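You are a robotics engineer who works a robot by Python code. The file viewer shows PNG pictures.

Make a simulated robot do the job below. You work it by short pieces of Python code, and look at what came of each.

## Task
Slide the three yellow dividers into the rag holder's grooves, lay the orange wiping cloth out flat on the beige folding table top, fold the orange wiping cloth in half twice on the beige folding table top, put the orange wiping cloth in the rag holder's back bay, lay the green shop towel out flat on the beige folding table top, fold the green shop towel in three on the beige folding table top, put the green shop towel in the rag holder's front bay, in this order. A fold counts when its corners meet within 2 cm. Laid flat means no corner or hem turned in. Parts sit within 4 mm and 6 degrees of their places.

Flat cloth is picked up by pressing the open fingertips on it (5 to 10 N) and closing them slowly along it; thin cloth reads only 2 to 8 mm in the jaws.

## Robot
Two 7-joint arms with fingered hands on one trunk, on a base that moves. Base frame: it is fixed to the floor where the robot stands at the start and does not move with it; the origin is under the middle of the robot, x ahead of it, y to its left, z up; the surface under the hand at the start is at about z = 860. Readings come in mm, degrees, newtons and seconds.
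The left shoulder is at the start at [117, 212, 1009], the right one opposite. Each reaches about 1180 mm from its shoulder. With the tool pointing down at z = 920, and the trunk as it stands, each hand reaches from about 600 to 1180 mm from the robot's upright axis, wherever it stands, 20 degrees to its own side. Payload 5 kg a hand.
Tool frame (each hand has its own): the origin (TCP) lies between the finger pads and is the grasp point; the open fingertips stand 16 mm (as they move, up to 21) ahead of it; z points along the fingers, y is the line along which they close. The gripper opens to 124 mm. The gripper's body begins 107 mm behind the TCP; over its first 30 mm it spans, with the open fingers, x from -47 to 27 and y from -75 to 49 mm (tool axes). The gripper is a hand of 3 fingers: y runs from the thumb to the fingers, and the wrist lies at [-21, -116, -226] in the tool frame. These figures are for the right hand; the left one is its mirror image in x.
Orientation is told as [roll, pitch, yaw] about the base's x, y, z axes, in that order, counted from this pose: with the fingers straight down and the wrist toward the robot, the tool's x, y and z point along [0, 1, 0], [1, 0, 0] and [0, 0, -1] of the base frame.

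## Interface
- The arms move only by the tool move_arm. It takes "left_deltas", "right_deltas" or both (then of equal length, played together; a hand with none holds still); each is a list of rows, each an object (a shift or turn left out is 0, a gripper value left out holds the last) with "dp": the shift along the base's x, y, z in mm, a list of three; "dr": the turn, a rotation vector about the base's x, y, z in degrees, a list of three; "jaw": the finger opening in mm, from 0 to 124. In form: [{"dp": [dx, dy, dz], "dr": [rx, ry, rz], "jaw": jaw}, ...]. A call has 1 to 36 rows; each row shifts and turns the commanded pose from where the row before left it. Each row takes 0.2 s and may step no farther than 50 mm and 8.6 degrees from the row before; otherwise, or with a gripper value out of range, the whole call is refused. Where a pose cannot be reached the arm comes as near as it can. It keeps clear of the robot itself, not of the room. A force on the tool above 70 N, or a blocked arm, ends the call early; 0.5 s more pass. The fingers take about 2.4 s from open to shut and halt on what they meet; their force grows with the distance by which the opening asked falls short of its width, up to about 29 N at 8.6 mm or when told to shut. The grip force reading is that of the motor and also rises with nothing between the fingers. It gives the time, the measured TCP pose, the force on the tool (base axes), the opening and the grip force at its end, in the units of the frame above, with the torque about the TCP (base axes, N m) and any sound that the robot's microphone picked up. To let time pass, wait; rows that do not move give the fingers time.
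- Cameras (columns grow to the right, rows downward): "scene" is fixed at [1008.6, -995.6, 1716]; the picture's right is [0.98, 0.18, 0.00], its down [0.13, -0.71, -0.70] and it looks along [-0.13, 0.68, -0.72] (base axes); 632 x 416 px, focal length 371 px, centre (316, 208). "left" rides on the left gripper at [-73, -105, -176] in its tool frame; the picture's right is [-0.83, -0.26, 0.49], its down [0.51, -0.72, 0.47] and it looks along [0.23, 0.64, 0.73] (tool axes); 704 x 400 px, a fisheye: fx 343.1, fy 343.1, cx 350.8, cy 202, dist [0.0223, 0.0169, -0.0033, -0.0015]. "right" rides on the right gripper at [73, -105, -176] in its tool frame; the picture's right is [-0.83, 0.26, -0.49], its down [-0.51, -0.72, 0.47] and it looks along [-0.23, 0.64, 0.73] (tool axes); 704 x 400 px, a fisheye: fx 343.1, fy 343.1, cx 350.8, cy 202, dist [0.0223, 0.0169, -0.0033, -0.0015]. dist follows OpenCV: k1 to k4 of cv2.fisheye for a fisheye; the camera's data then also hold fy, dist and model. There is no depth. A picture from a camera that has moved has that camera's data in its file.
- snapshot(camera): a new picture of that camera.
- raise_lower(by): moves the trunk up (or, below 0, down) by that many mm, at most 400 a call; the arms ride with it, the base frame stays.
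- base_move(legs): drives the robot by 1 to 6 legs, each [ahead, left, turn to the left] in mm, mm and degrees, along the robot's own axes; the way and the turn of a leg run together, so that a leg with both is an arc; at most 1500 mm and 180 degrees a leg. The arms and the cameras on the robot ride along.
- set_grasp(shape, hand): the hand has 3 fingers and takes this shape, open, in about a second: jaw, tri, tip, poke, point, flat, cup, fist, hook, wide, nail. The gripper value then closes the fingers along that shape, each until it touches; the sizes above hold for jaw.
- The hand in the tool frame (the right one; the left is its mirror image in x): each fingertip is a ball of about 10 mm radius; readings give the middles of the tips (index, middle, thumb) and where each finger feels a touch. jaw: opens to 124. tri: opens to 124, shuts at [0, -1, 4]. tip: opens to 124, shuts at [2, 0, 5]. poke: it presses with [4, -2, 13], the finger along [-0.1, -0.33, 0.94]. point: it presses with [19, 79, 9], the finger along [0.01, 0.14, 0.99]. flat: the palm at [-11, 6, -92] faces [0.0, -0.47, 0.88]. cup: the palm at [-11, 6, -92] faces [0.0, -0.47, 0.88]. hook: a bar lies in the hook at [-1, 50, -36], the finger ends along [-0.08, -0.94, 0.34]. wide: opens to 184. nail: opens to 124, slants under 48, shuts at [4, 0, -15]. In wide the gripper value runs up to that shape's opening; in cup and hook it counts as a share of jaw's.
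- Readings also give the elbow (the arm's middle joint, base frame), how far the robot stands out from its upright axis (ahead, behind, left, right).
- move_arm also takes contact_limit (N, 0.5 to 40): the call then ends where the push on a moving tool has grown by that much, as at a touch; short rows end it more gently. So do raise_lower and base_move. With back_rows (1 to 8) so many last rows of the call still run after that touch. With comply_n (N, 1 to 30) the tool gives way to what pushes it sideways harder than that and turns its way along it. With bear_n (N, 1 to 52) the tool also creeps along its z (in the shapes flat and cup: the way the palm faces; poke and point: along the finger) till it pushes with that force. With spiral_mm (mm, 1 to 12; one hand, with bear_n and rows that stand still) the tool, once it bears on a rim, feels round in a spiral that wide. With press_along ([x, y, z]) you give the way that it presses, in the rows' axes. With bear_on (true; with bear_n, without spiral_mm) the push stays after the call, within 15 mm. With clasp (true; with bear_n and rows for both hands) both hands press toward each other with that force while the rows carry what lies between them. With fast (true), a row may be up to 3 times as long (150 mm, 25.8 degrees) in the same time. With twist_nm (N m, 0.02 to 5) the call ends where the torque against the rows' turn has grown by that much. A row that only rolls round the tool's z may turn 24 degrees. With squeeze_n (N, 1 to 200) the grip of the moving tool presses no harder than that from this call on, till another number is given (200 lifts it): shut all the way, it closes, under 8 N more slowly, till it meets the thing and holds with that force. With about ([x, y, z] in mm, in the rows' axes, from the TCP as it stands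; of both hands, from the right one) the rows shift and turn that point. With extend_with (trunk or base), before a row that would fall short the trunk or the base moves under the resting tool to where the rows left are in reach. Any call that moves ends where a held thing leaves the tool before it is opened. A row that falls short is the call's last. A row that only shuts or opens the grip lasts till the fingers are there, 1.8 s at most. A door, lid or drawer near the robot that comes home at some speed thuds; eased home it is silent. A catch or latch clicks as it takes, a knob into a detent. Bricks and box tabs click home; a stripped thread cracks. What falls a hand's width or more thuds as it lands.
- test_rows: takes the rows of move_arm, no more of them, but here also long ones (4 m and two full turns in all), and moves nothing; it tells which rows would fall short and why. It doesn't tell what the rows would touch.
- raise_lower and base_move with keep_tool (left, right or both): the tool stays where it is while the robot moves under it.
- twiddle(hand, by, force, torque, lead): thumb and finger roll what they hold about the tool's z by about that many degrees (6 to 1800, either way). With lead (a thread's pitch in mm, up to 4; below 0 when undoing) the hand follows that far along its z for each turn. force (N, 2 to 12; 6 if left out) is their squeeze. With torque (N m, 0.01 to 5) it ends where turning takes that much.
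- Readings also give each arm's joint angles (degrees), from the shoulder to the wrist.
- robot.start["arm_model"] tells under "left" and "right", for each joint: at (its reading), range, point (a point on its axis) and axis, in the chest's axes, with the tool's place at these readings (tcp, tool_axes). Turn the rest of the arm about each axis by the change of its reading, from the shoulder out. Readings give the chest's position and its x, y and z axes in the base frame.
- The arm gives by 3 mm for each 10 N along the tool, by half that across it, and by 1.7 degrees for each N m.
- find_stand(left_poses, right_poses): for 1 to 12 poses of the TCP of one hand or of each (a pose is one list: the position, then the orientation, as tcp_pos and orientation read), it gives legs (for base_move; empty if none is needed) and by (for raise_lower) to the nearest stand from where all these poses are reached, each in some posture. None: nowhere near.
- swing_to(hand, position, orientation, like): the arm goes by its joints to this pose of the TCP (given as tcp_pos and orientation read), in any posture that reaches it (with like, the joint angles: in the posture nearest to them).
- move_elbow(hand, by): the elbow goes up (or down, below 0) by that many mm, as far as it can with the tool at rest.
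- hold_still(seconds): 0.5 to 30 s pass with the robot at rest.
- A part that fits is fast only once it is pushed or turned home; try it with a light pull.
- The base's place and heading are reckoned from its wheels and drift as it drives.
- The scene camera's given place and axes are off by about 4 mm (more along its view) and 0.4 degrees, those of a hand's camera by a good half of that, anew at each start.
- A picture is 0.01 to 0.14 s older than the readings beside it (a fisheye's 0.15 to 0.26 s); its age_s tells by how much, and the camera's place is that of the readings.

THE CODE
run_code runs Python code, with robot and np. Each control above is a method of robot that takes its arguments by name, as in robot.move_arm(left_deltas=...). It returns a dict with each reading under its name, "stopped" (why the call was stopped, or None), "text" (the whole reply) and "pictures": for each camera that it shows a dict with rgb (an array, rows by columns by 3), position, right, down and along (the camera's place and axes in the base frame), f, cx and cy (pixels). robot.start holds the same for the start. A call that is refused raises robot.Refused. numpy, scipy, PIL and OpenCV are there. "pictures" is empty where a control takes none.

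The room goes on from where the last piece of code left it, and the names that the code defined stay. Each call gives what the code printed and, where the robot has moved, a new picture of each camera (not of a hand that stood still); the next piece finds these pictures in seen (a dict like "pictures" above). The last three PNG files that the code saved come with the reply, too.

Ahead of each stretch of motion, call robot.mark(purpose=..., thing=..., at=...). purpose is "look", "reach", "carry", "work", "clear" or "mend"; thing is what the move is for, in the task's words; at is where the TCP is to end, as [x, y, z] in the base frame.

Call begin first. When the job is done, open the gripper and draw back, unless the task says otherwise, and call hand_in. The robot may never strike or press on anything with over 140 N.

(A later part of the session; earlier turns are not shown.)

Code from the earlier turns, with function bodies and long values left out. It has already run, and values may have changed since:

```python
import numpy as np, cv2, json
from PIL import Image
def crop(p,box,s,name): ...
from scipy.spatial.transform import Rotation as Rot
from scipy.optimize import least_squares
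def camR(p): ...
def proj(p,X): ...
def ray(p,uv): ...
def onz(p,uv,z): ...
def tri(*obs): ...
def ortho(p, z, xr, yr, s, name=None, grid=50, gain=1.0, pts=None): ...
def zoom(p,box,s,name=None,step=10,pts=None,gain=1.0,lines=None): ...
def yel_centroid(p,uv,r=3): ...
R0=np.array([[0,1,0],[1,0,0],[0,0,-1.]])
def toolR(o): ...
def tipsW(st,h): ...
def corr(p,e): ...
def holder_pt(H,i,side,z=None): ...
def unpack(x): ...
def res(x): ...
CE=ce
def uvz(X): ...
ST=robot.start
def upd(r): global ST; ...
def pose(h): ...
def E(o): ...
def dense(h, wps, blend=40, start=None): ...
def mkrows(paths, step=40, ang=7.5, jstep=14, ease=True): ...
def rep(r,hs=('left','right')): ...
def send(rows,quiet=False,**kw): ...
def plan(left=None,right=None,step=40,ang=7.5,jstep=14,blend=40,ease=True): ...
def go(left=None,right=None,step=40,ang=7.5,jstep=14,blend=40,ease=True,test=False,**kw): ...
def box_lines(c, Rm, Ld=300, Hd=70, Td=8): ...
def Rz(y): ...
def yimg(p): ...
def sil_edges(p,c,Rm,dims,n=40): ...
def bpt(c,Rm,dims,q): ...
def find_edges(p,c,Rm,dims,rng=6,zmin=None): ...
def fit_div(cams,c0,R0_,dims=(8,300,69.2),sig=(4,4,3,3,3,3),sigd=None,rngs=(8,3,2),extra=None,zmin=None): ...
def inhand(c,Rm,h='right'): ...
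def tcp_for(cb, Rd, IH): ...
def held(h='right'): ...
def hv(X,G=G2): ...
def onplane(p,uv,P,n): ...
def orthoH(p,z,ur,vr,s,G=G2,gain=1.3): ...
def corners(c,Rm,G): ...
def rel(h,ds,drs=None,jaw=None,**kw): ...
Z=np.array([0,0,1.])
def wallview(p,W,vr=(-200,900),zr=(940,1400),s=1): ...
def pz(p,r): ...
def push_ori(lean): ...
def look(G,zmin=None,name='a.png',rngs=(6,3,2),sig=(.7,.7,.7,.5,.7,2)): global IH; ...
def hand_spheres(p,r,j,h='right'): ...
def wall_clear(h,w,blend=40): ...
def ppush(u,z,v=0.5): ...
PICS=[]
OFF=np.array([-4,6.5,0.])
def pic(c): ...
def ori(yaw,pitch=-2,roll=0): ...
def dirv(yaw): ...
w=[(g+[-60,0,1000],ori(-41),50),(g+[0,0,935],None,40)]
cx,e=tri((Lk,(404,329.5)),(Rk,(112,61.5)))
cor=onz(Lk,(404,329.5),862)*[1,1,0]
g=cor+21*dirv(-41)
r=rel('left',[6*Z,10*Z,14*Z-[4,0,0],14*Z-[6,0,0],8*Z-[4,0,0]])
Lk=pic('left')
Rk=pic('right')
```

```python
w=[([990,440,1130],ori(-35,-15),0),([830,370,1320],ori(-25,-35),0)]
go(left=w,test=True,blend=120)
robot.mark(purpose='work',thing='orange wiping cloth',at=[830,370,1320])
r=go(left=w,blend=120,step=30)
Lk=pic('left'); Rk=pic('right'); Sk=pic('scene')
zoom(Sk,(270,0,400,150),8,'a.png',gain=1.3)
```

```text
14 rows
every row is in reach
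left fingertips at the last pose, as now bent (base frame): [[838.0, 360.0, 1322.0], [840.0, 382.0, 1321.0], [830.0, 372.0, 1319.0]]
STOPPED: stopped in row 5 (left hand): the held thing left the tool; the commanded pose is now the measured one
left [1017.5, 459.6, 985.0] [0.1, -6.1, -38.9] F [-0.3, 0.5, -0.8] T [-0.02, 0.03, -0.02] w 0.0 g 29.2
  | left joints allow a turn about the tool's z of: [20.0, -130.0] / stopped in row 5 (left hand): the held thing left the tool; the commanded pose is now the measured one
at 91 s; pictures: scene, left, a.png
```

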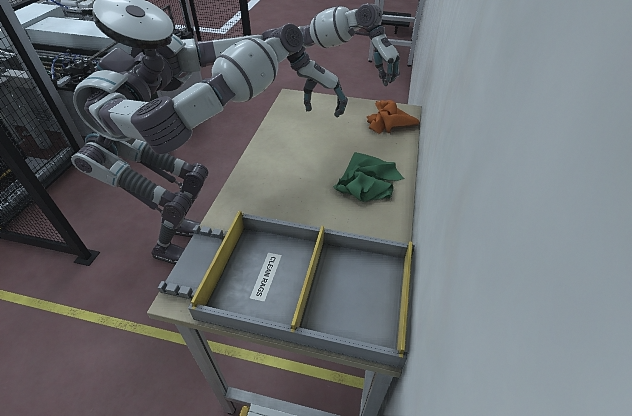

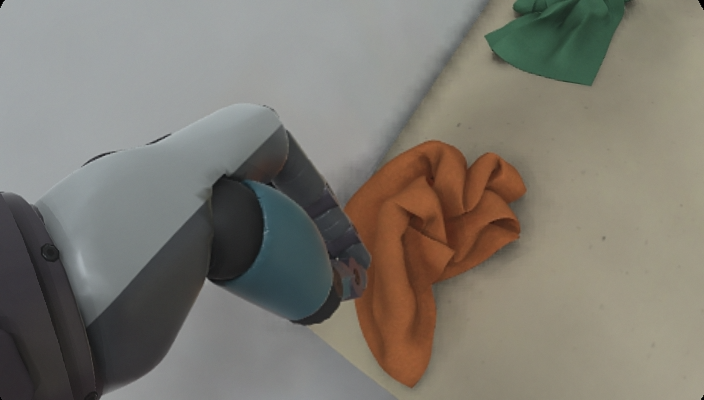

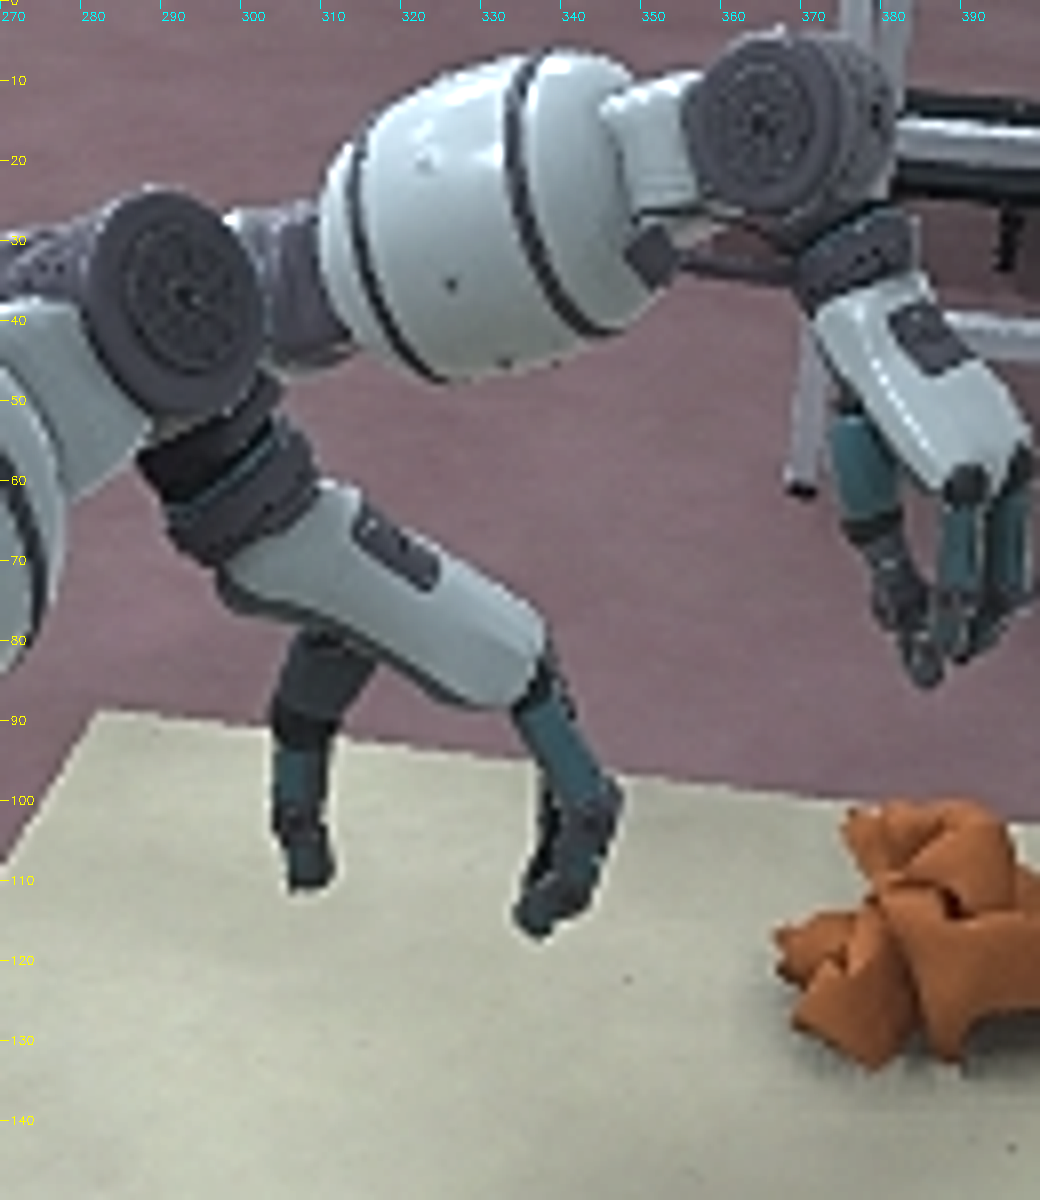

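```python
Lk=pic('left'); Rk=pic('right')
zoom(Lk,(320,120,560,400),4.5,'a.png',gain=1.4,step=20)
zoom(Rk,(60,0,270,160),7,'b.png',gain=1.3,step=20)
Image.fromarray(np.hstack([ortho(p,875,(930,1200),(240,560),2.3,gain=1.3) for p in (Rk,Lk)])).save('c.png')
```

```text
at 91 s; pictures: a.png, b.png, c.png
```

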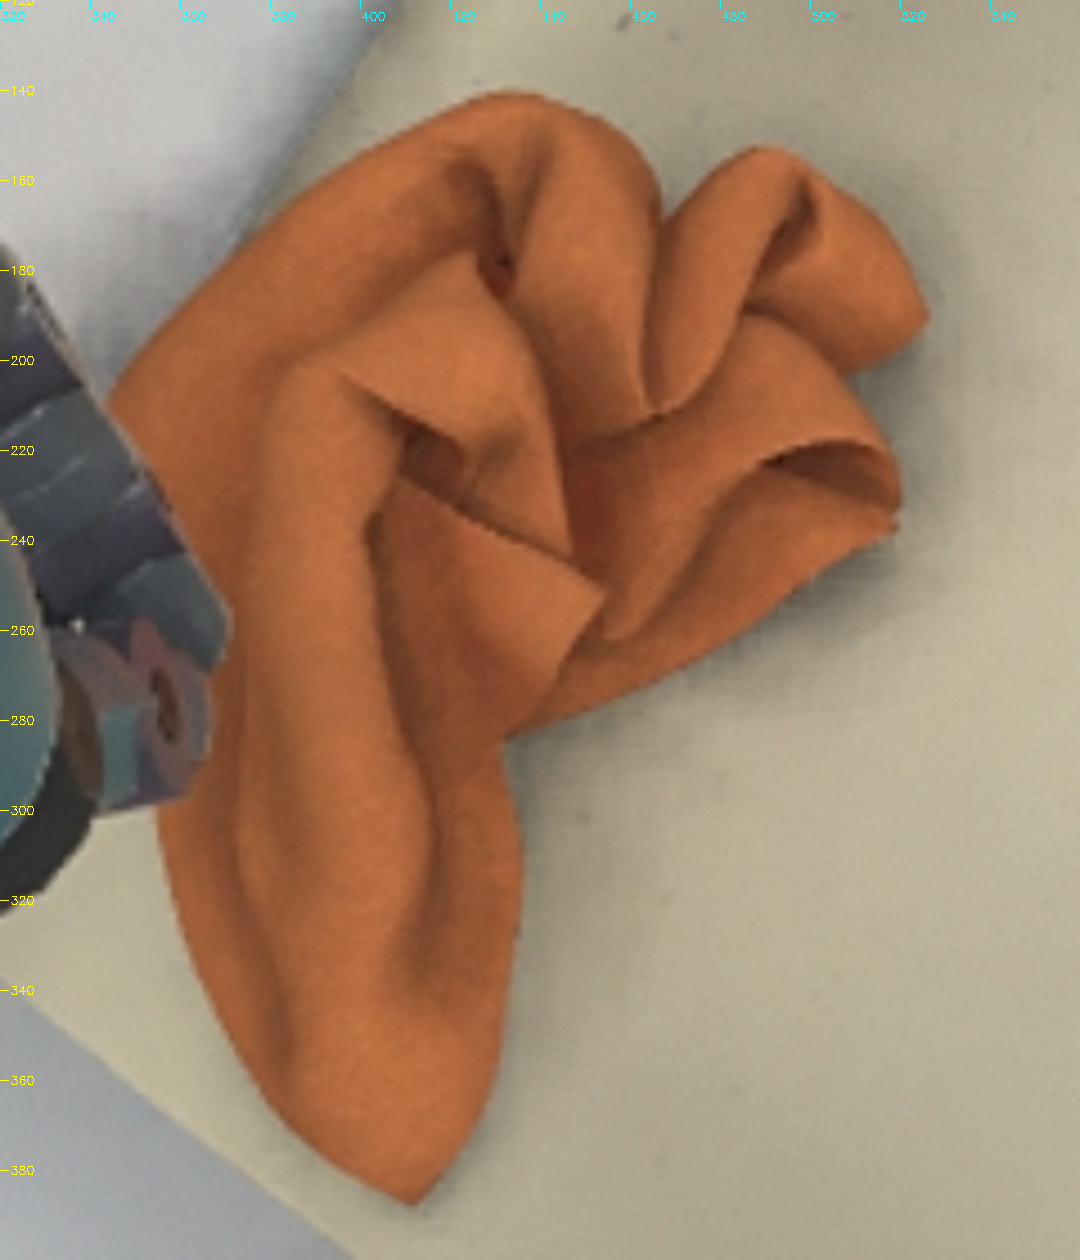

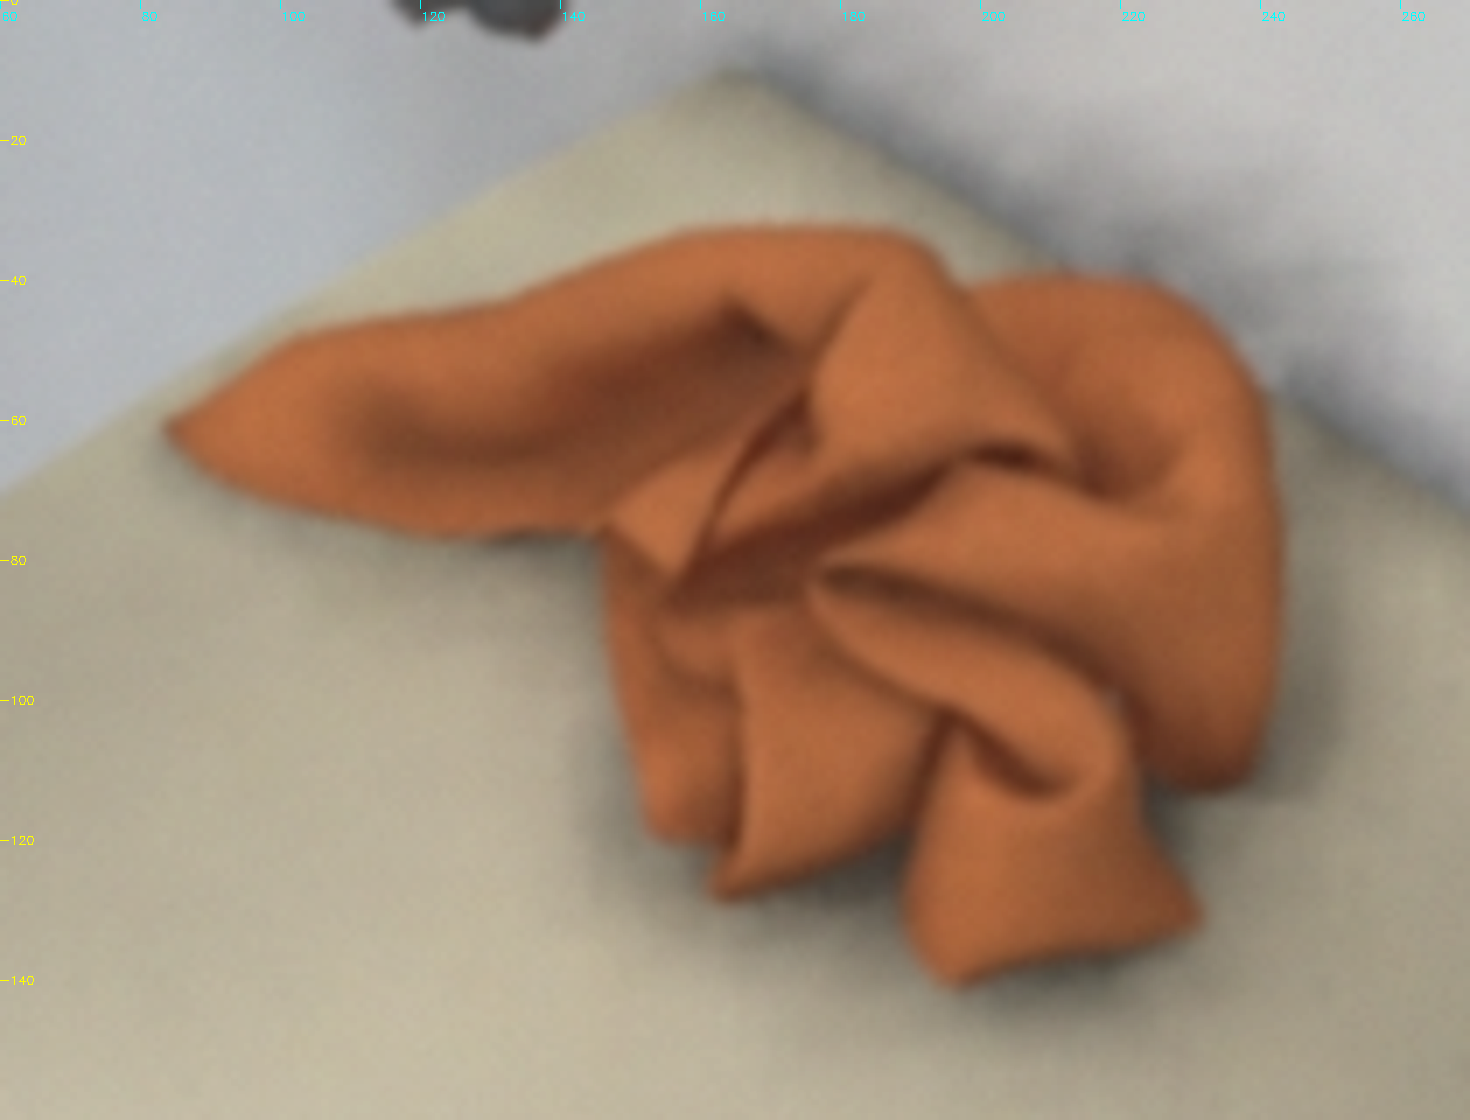

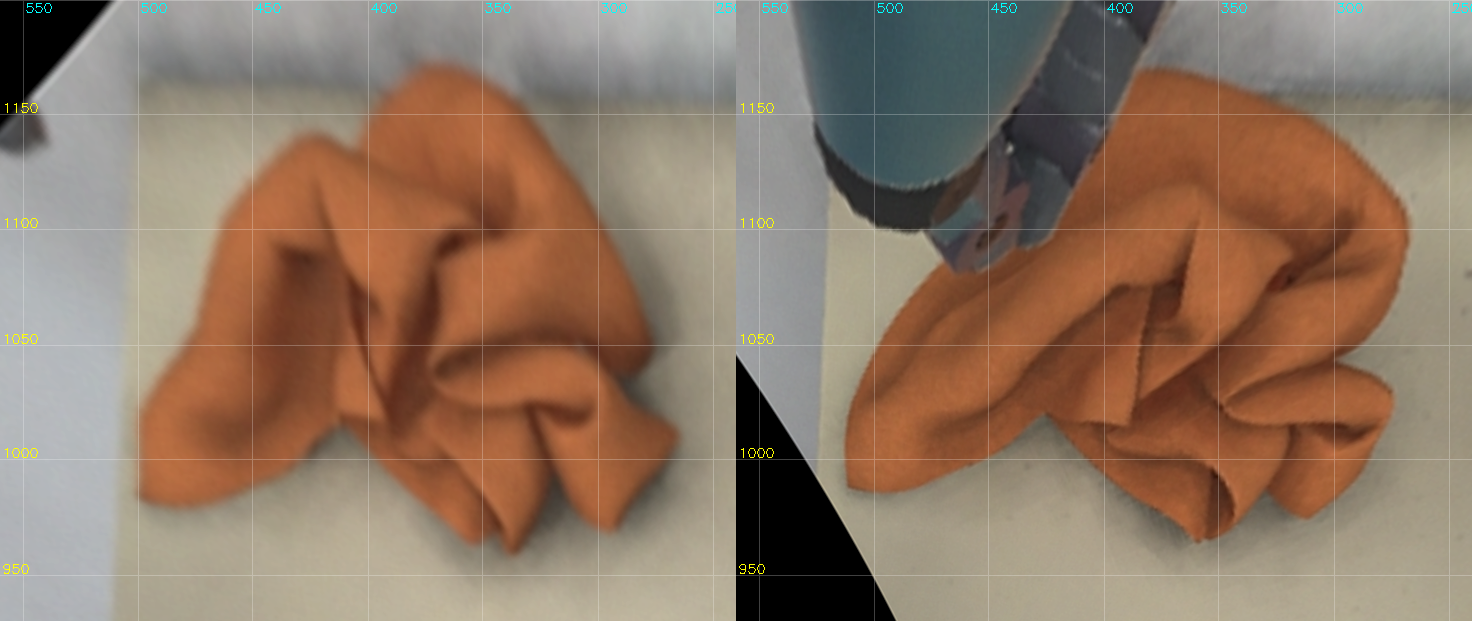

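```python
cx,e=tri((Lk,(412,387.5)),(Rk,(83.5,61.3))); print(cx,e)
cor=cx*[1,1,0]; g=cor+44*dirv(-52); print(g)
robot.mark(purpose='mend',thing='orange wiping cloth',at=[float(g[0]),float(g[1]),876])
w=[(g+[-5,0,960],ori(25),42),(g+[0,0,915],ori(38),44)]
r=go(left=w,blend=30,ang=8)
print(r['left_joint angles'],r['left_fingertips'])
Lk=pic('left'); Rk=pic('right')
tw=tipsW(ST,'left'); tw[:,2]=864
zoom(Lk,(250,150,520,400),4.5,'a.png',gain=1.4,step=20,pts=proj(Lk,tw))
zoom(Rk,(60,0,270,160),7,'b.png',gain=1.3,step=20,pts=proj(Rk,tw))
```

```text
[994.53 512.46 859.9 ] [0.0, 0.0]
[1021.62  477.79    0.  ]
left [1018.8, 477.7, 916.6] [0.1, -2.2, 37.8] F [0.2, -0.2, 0.5] T [0.03, 0.0, -0.01] w 42.0 g 0.1
  | left joints allow a turn about the tool's z of: [100.0, -50.0]
[129.5, 27.5, -71.0, 60.7, 44.1, -90.2, 63.9] [[-7.4, 31.5, 5.2], [16.1, 30.7, 4.6], [0.9, -31.8, 4.1]]
at 94 s; pictures: scene, left, a.png, b.png
```

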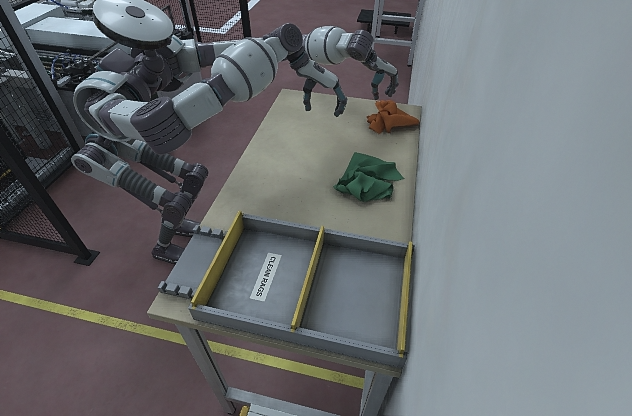

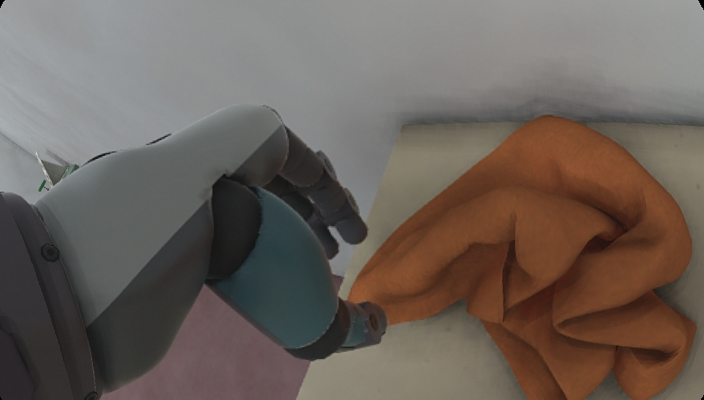

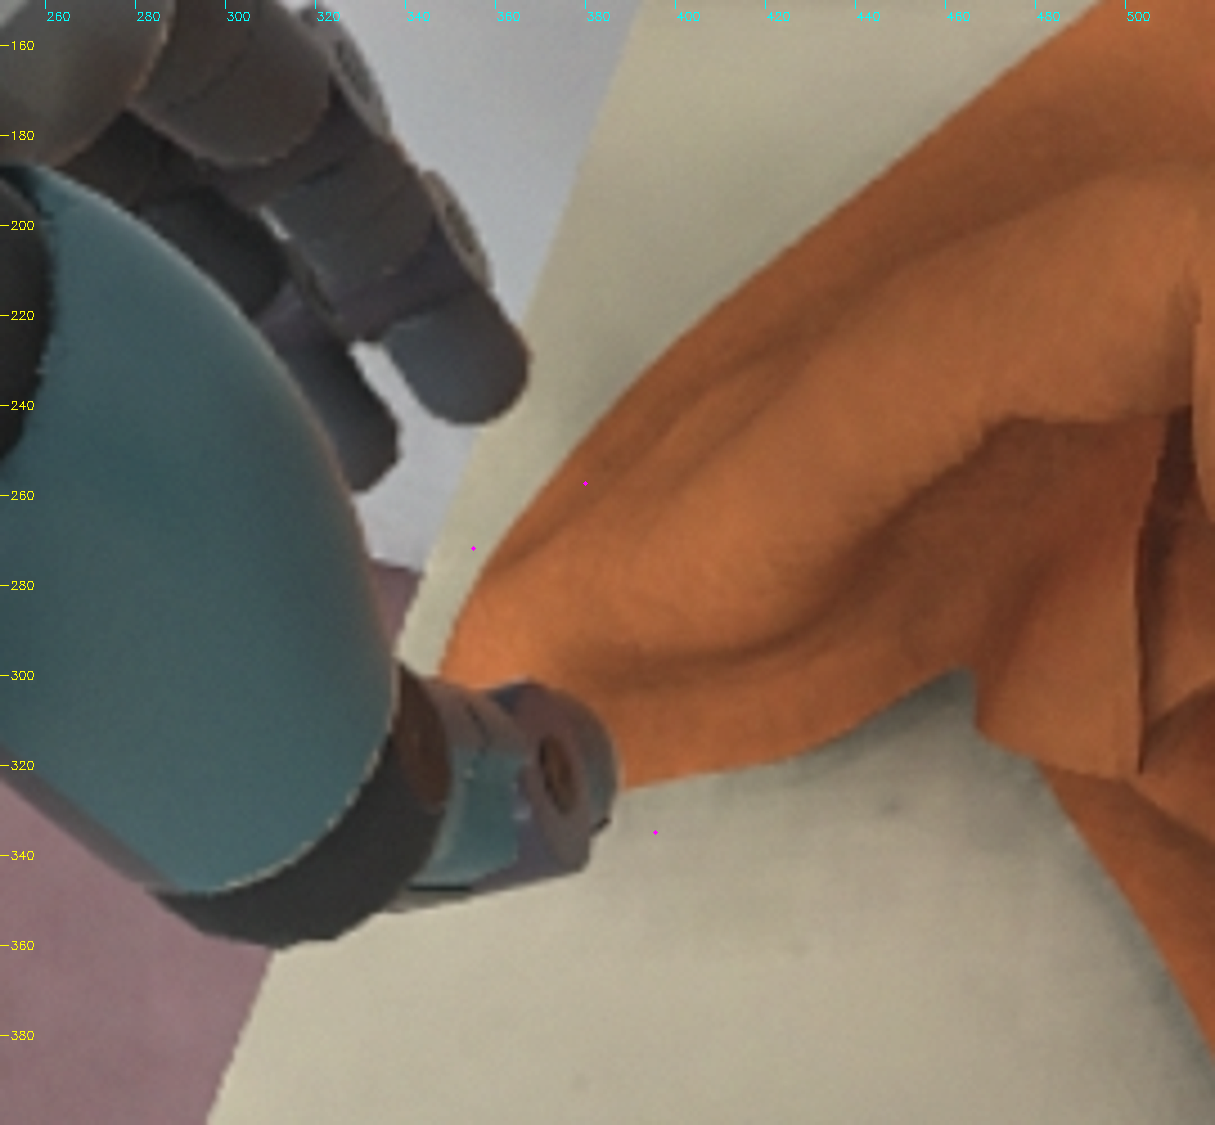

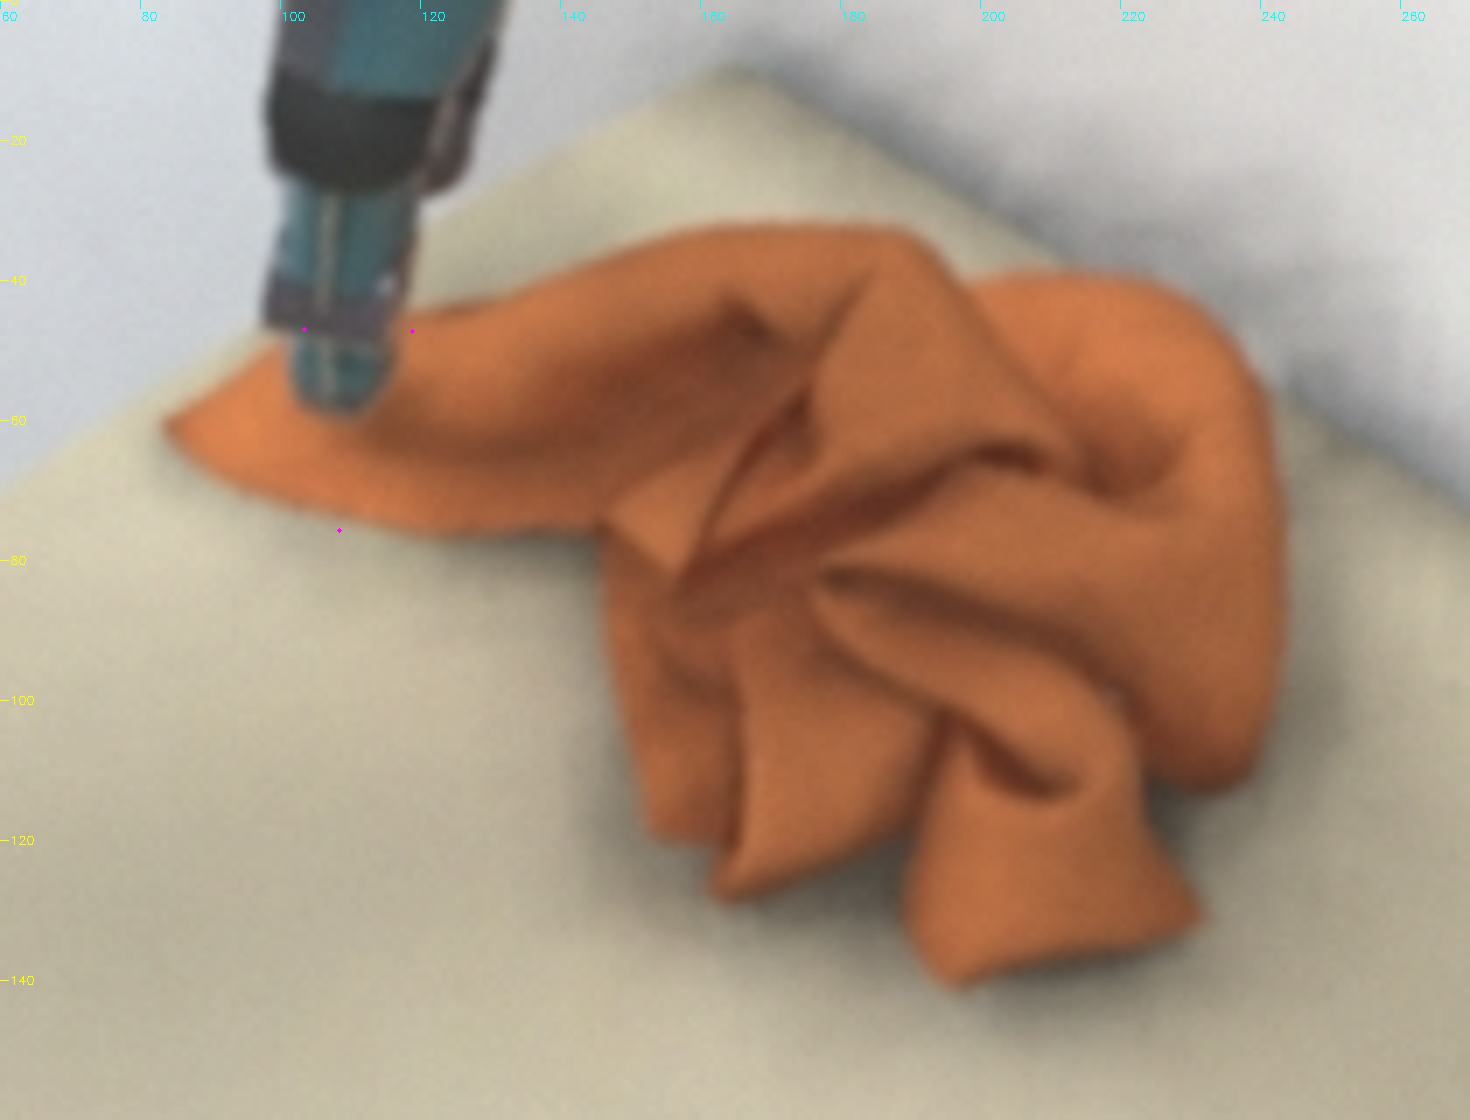

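```python
d=6*dirv(38)+7*dirv(-52)
r=rel('left',[d*.6-8*Z,d*.4-12*Z,-10*Z,-6*Z,-3*Z],quiet=True)
r=rel('left',[0*Z]*9,jaw=[44,38,32,26,20,15,10,5,0],bear_n=6,squeeze_n=16)
print(r['left_fingertips'],r.get('left_touch'))
Lk=pic('left'); Rk=pic('right')
zoom(Lk,(280,150,520,400),4.5,'a.png',gain=1.4,step=20)
zoom(Rk,(60,0,270,160),7,'b.png',gain=1.3,step=20)
```

```text
left [1028.1, 476.4, 875.0] [0.1, -2.1, 37.8] F [0.2, 0.8, 6.5] T [-0.03, -0.05, -0.03] w 10.6 g 15.6
  | left joints allow a turn about the tool's z of: [100.0, -50.0]
[[-8.3, 10.9, 3.0], [14.8, 12.3, 3.0], [-2.2, -7.6, 1.2]] [None, None, [-6.3, -11.6, 13.7]]
at 100 s; pictures: scene, left, a.png, b.png
```

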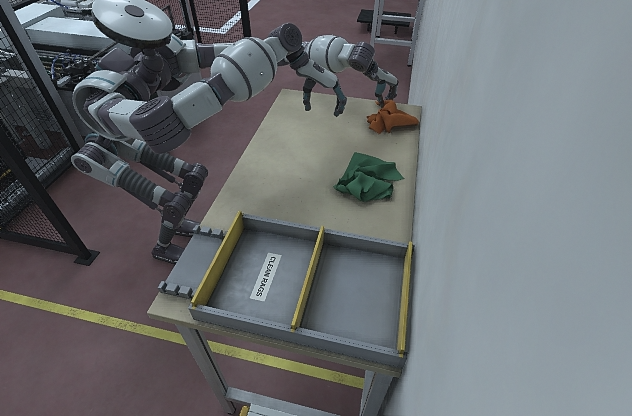

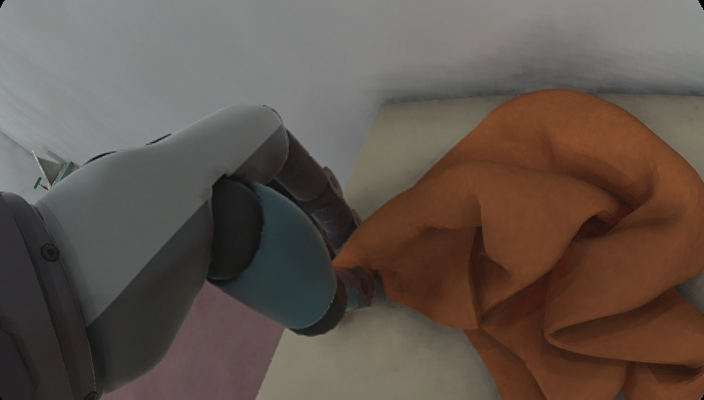

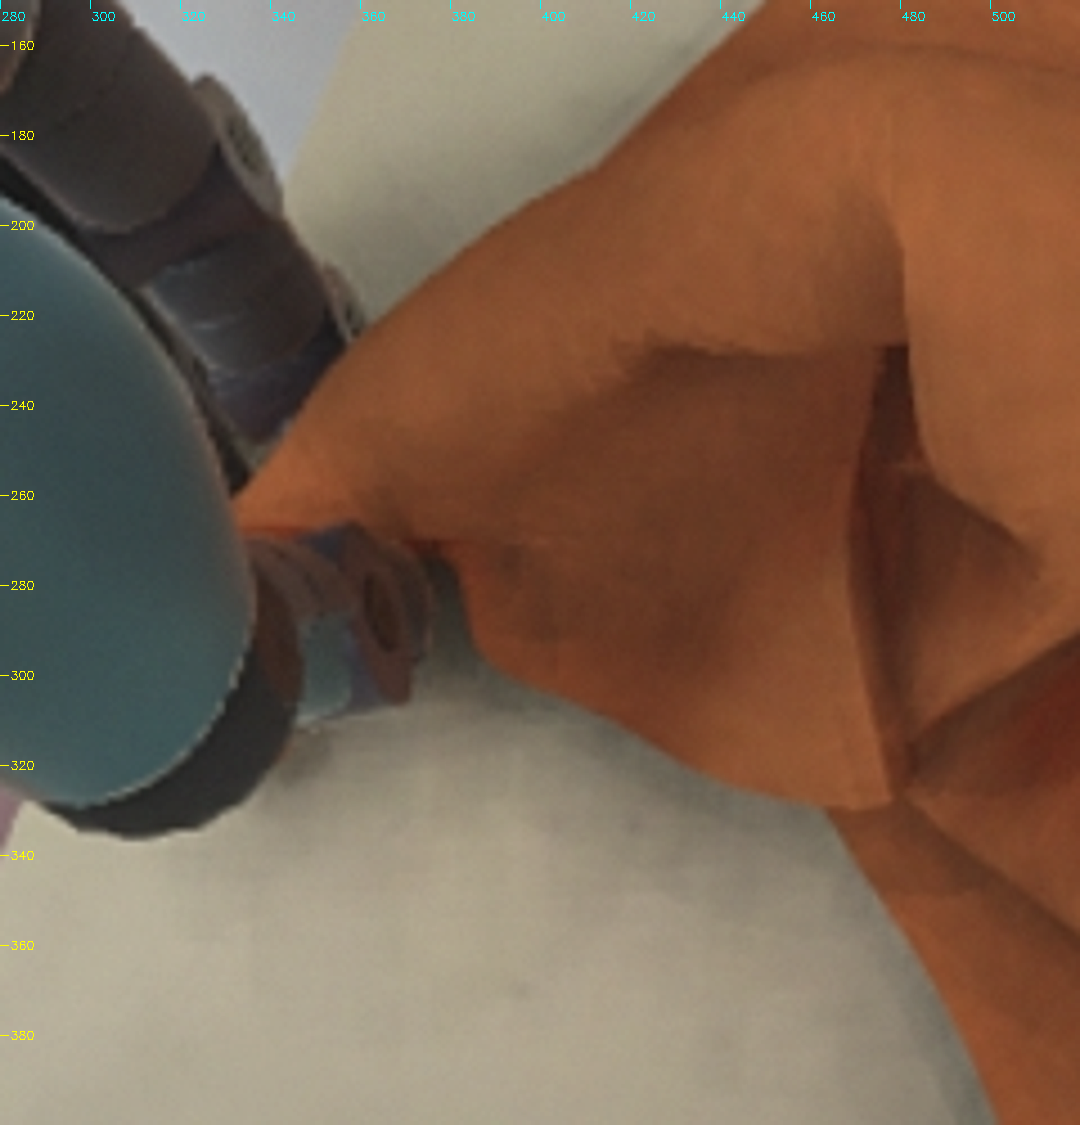

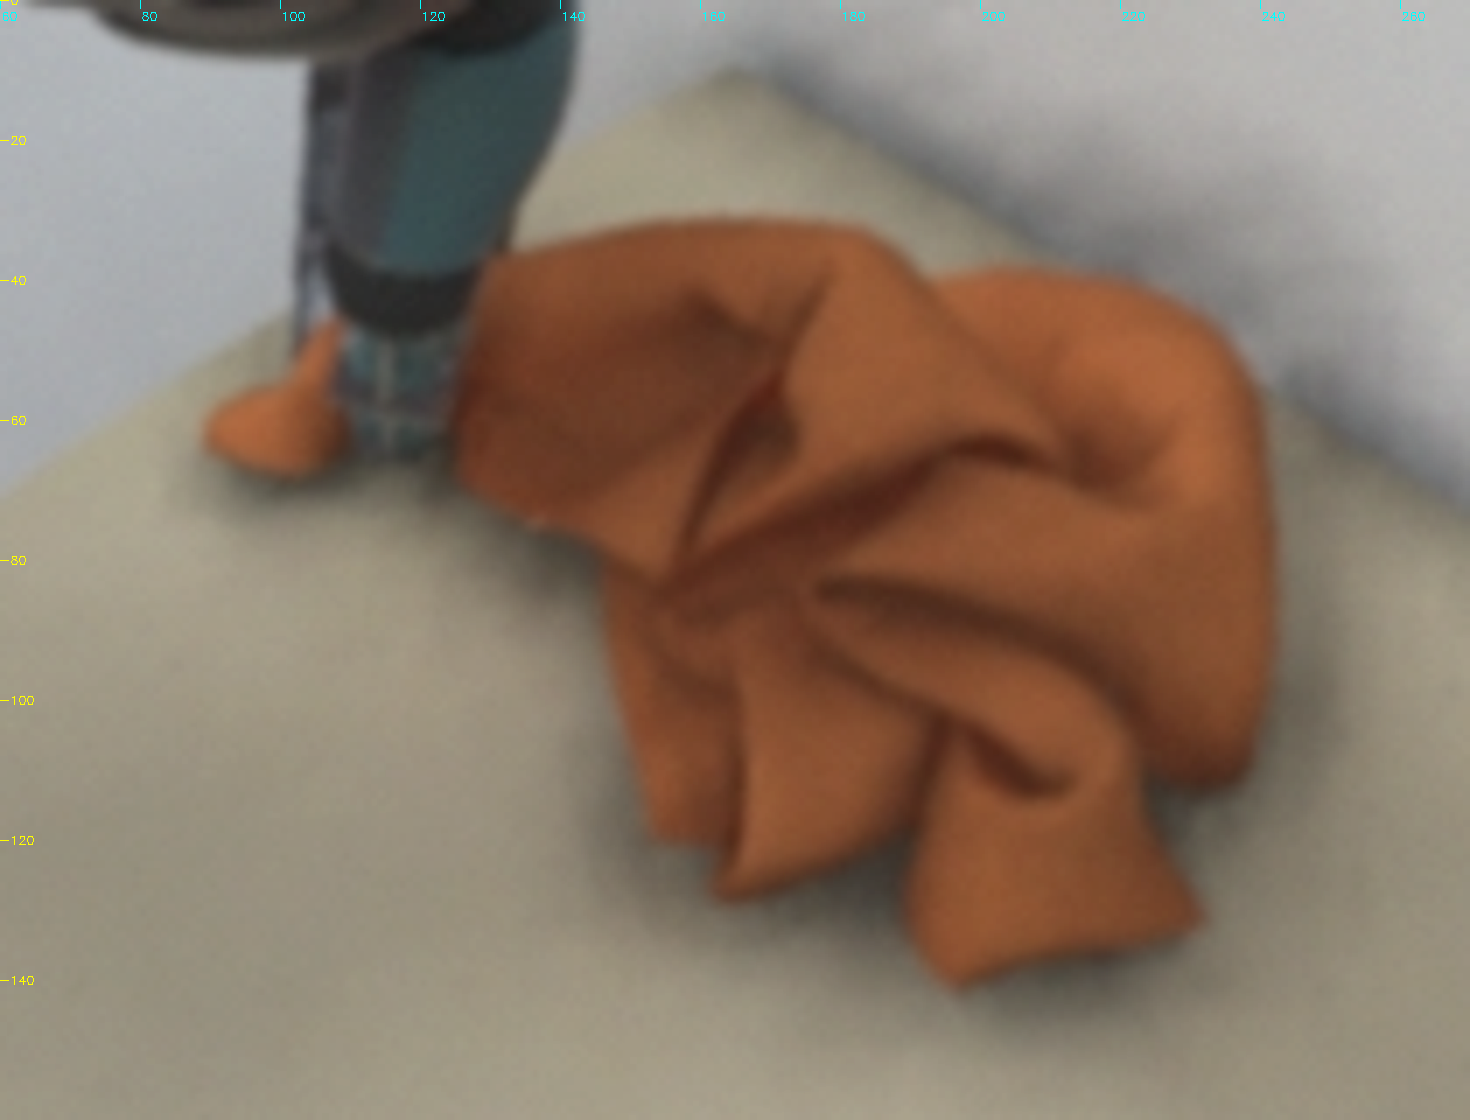

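```python
w=[([1025,460,960],ori(36,-4),0),([990,430,1150],ori(25,-12),0),([840,370,1320],ori(10,-30),0)]
go(left=w,test=True,blend=100)
robot.mark(purpose='work',thing='orange wiping cloth',at=[840,370,1320])
r=go(left=w,blend=100,step=26)
print(r['left_fingertips'])
Lk=pic('left'); Rk=pic('right'); Sk=pic('scene')
zoom(Sk,(270,0,400,150),8,'a.png',gain=1.3)
zoom(Rk,(0,0,400,300),3.5,'b.png',gain=1.3,step=20)
```

```text
15 rows
every row is in reach
left fingertips at the last pose, as now bent (base frame): [[853.0, 363.0, 1319.0], [850.0, 387.0, 1320.0], [835.0, 367.0, 1312.0]]
left [841.7, 367.7, 1316.3] [0.0, -29.9, 10.1] F [0.4, -0.3, -0.5] T [0.0, 0.02, 0.01] w 10.3 g 16.0
  | left joints allow a turn about the tool's z of: [140.0, -60.0]
[[-7.9, 10.6, 2.3], [16.6, 12.3, 4.1], [-2.2, -7.6, 1.2]]
at 105 s; pictures: scene, left, a.png, b.png
```

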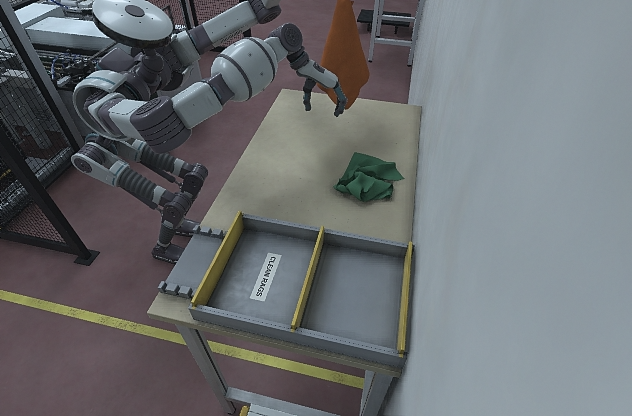

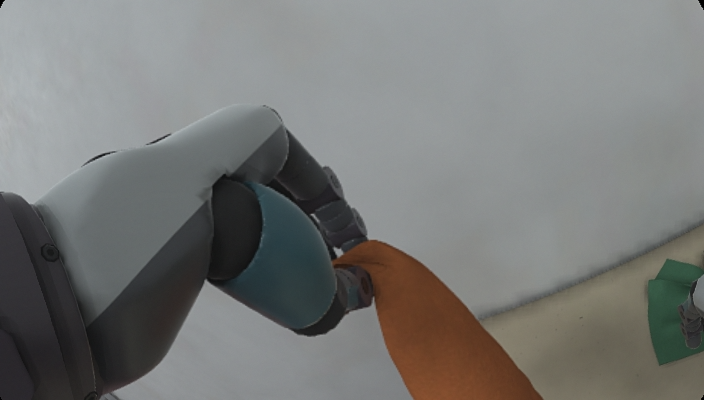

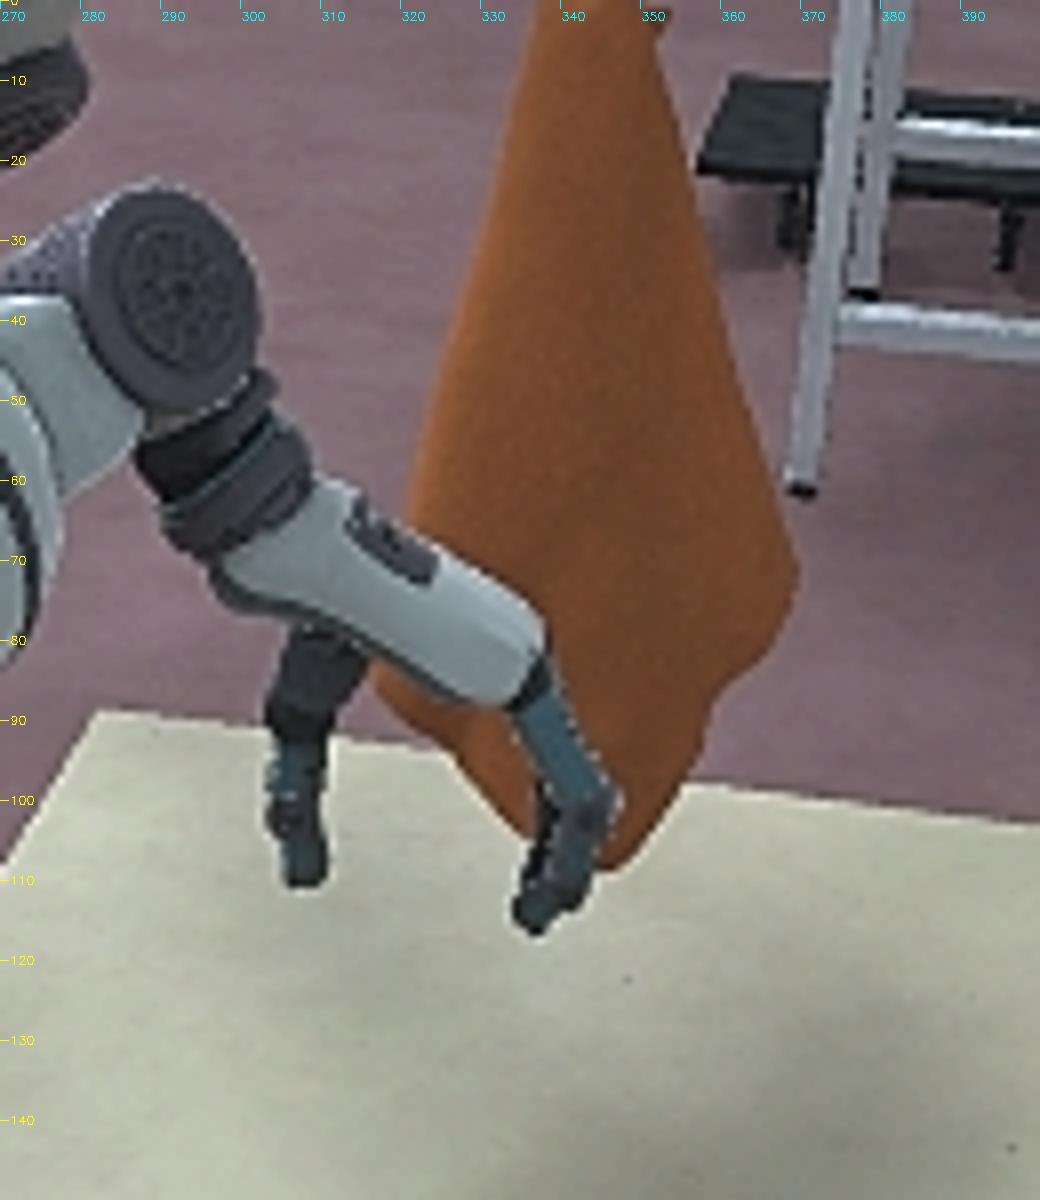

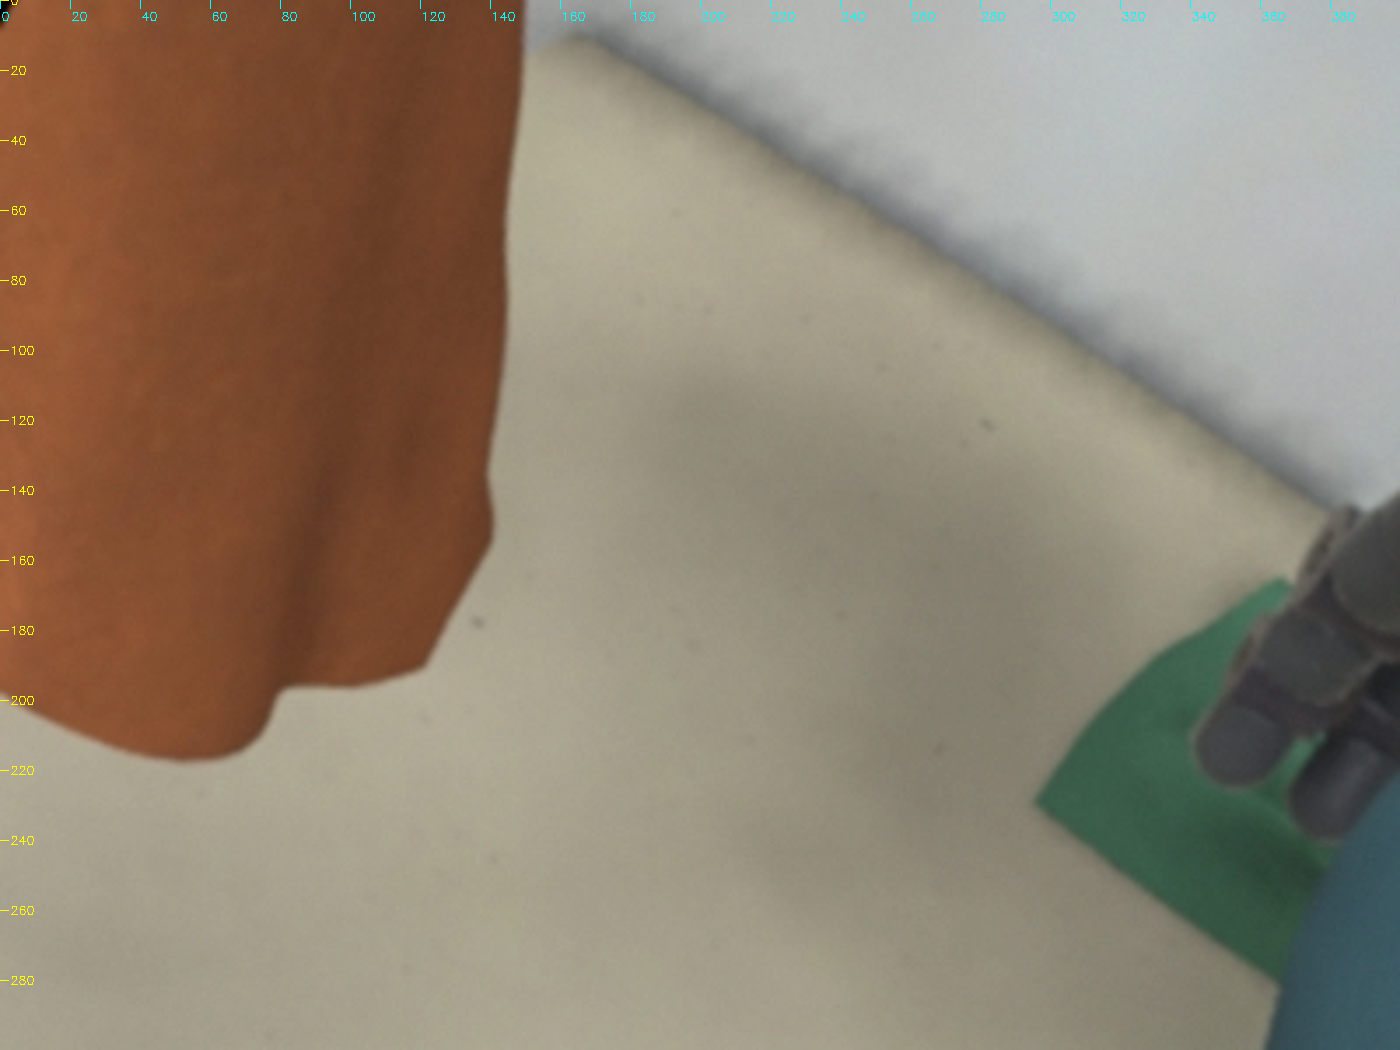

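```python
print(tri((Rk,(122,190.5)),(Sk,(346.5,108.5))))
print(ST['left_joint angles'],ST['left_elbow'],ST['right_joint angles'],ST['right_elbow'])
AM=robot.start['arm_model']
def chestT(st=None):
    st=st or ST; A=np.array(st['chest axes']).T; U_,_,Vt=np.linalg.svd(A); return np.array(st['chest position']),U_@Vt
def fk(h,q,ch=None):
    m=AM[h]; Rt=np.eye(3); t=np.zeros(3); pts=[]
    for a,p,ax,qq in zip(m['at'],m['point'],m['axis'],q):
        p=np.array(p); pts.append(Rt@p+t); Rj=Rot.from_rotvec(np.array(ax)/np.linalg.norm(ax)*np.radians(qq-a)).as_matrix()
        t=t+Rt@(p-Rj@p); Rt=Rt@Rj
    c,A=ch or chestT()
    return c+A@(Rt@np.array(m['tcp'])+t), A@Rt@np.array(m['tool_axes']).T, c+np.array(pts)@A.T
def ik(h,p,r,q0=None,ch=None,margin=4):
    q0=np.array(ST[h+'_joint angles'] if q0 is None else q0,float); rg=np.array(AM[h]['range']); Rd=E(r).as_matrix()@R0
    def f(q):
        P,Rm,_=fk(h,q,ch); return np.concatenate([P-p,np.degrees(Rot.from_matrix(Rm@Rd.T).as_rotvec())*4,(q-q0)*.02])
    s=least_squares(f,np.clip(q0,rg[:,0]+margin+.1,rg[:,1]-margin-.1),bounds=(rg[:,0]+margin,rg[:,1]-margin))
    return s.x,np.linalg.norm(s.fun[:6])
print(fk('left',ST['left_joint angles'])[0],fk('right',ST['right_joint angles'])[0])
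def tst(**kw):
    rows=plan(**kw); r=robot.test_rows(**{a:b[:36] for a,b in rows.items()}); print(len(next(iter(rows.values()))),'rows:',r['text'].split('\n')[0][:260]); return r
for pos in ([860,300,1330],[860,400,1330]):
  for y,pit,rol in [(80,0,0),(80,0,-25),(80,25,-20),(100,25,-25),(120,30,-25),(120,45,-20)]:
    q,e=ik('left',np.array(pos,float),ori(y,pit,rol)); print(pos,y,pit,rol,ori(y,pit,rol).apply([0,0,-1]),q.round(0),round(e,1))
```

```text
(array([865.45, 320.61, 912.4 ]), [20.0, 4.9])
[150.0, 33.7, -62.0, 90.1, 46.9, -94.9, 51.2] [469.8, 658.1, 1175.3] [152.5, 36.6, -91.0, 95.2, -102.5, 81.8, -120.1] [462.5, -260.9, 1169.2]
[ 842.44  368.25 1315.86] [ 821.26  118.21 1038.84]
[860, 300, 1330] 80 0 0 [ 0.  0. -1.] [ 166.  -12. -118.    6.   85. -111.   74.] 58.9
[860, 300, 1330] 80 0 -25 [ 0.42 -0.07 -0.91] [ 166.   16.  -87.   62.   68. -111.  117.] 34.9
[860, 300, 1330] 80 25 -20 [ 0.27 -0.45 -0.85] [ 166.   17.  -84.   51.   88. -111.  121.] 19.4
[860, 300, 1330] 100 25 -25 [ 0.48 -0.3  -0.82] [ 166.   18.  -85.   57.   85. -111.  146.] 36.1
[860, 300, 1330] 120 30 -25 [ 0.59 -0.18 -0.78] [ 166.   17.  -86.   57.   88. -111.  168.] 50.6
[860, 300, 1330] 120 45 -20 [ 0.63 -0.4  -0.66] [ 166.   18.  -83.   53.   96. -111.  168.] 10.3
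[860, 400, 1330] 80 0 0 [ 0.  0. -1.] [ 166.   -6. -121.    6.   84. -111.   68.] 49.1
[860, 400, 1330] 80 0 -25 [ 0.42 -0.07 -0.91] [ 166.   25.  -87.   66.   66. -111.  112.] 27.6
[860, 400, 1330] 80 25 -20 [ 0.27 -0.45 -0.85] [ 166.   25.  -84.   53.   86. -111.  115.] 19.5
[860, 400, 1330] 100 25 -25 [ 0.48 -0.3  -0.82] [ 166.   26.  -85.   60.   83. -111.  140.] 34.8
[860, 400, 1330] 120 30 -25 [ 0.59 -0.18 -0.78] [ 166.   26.  -86.   61.   86. -111.  163.] 50.1
[860, 400, 1330] 120 45 -20 [ 0.63 -0.4  -0.66] [ 166.   27.  -83.   57.   94. -111.  164.] 11.0
at 105 s; pictures: none, as the robot has not moved
```

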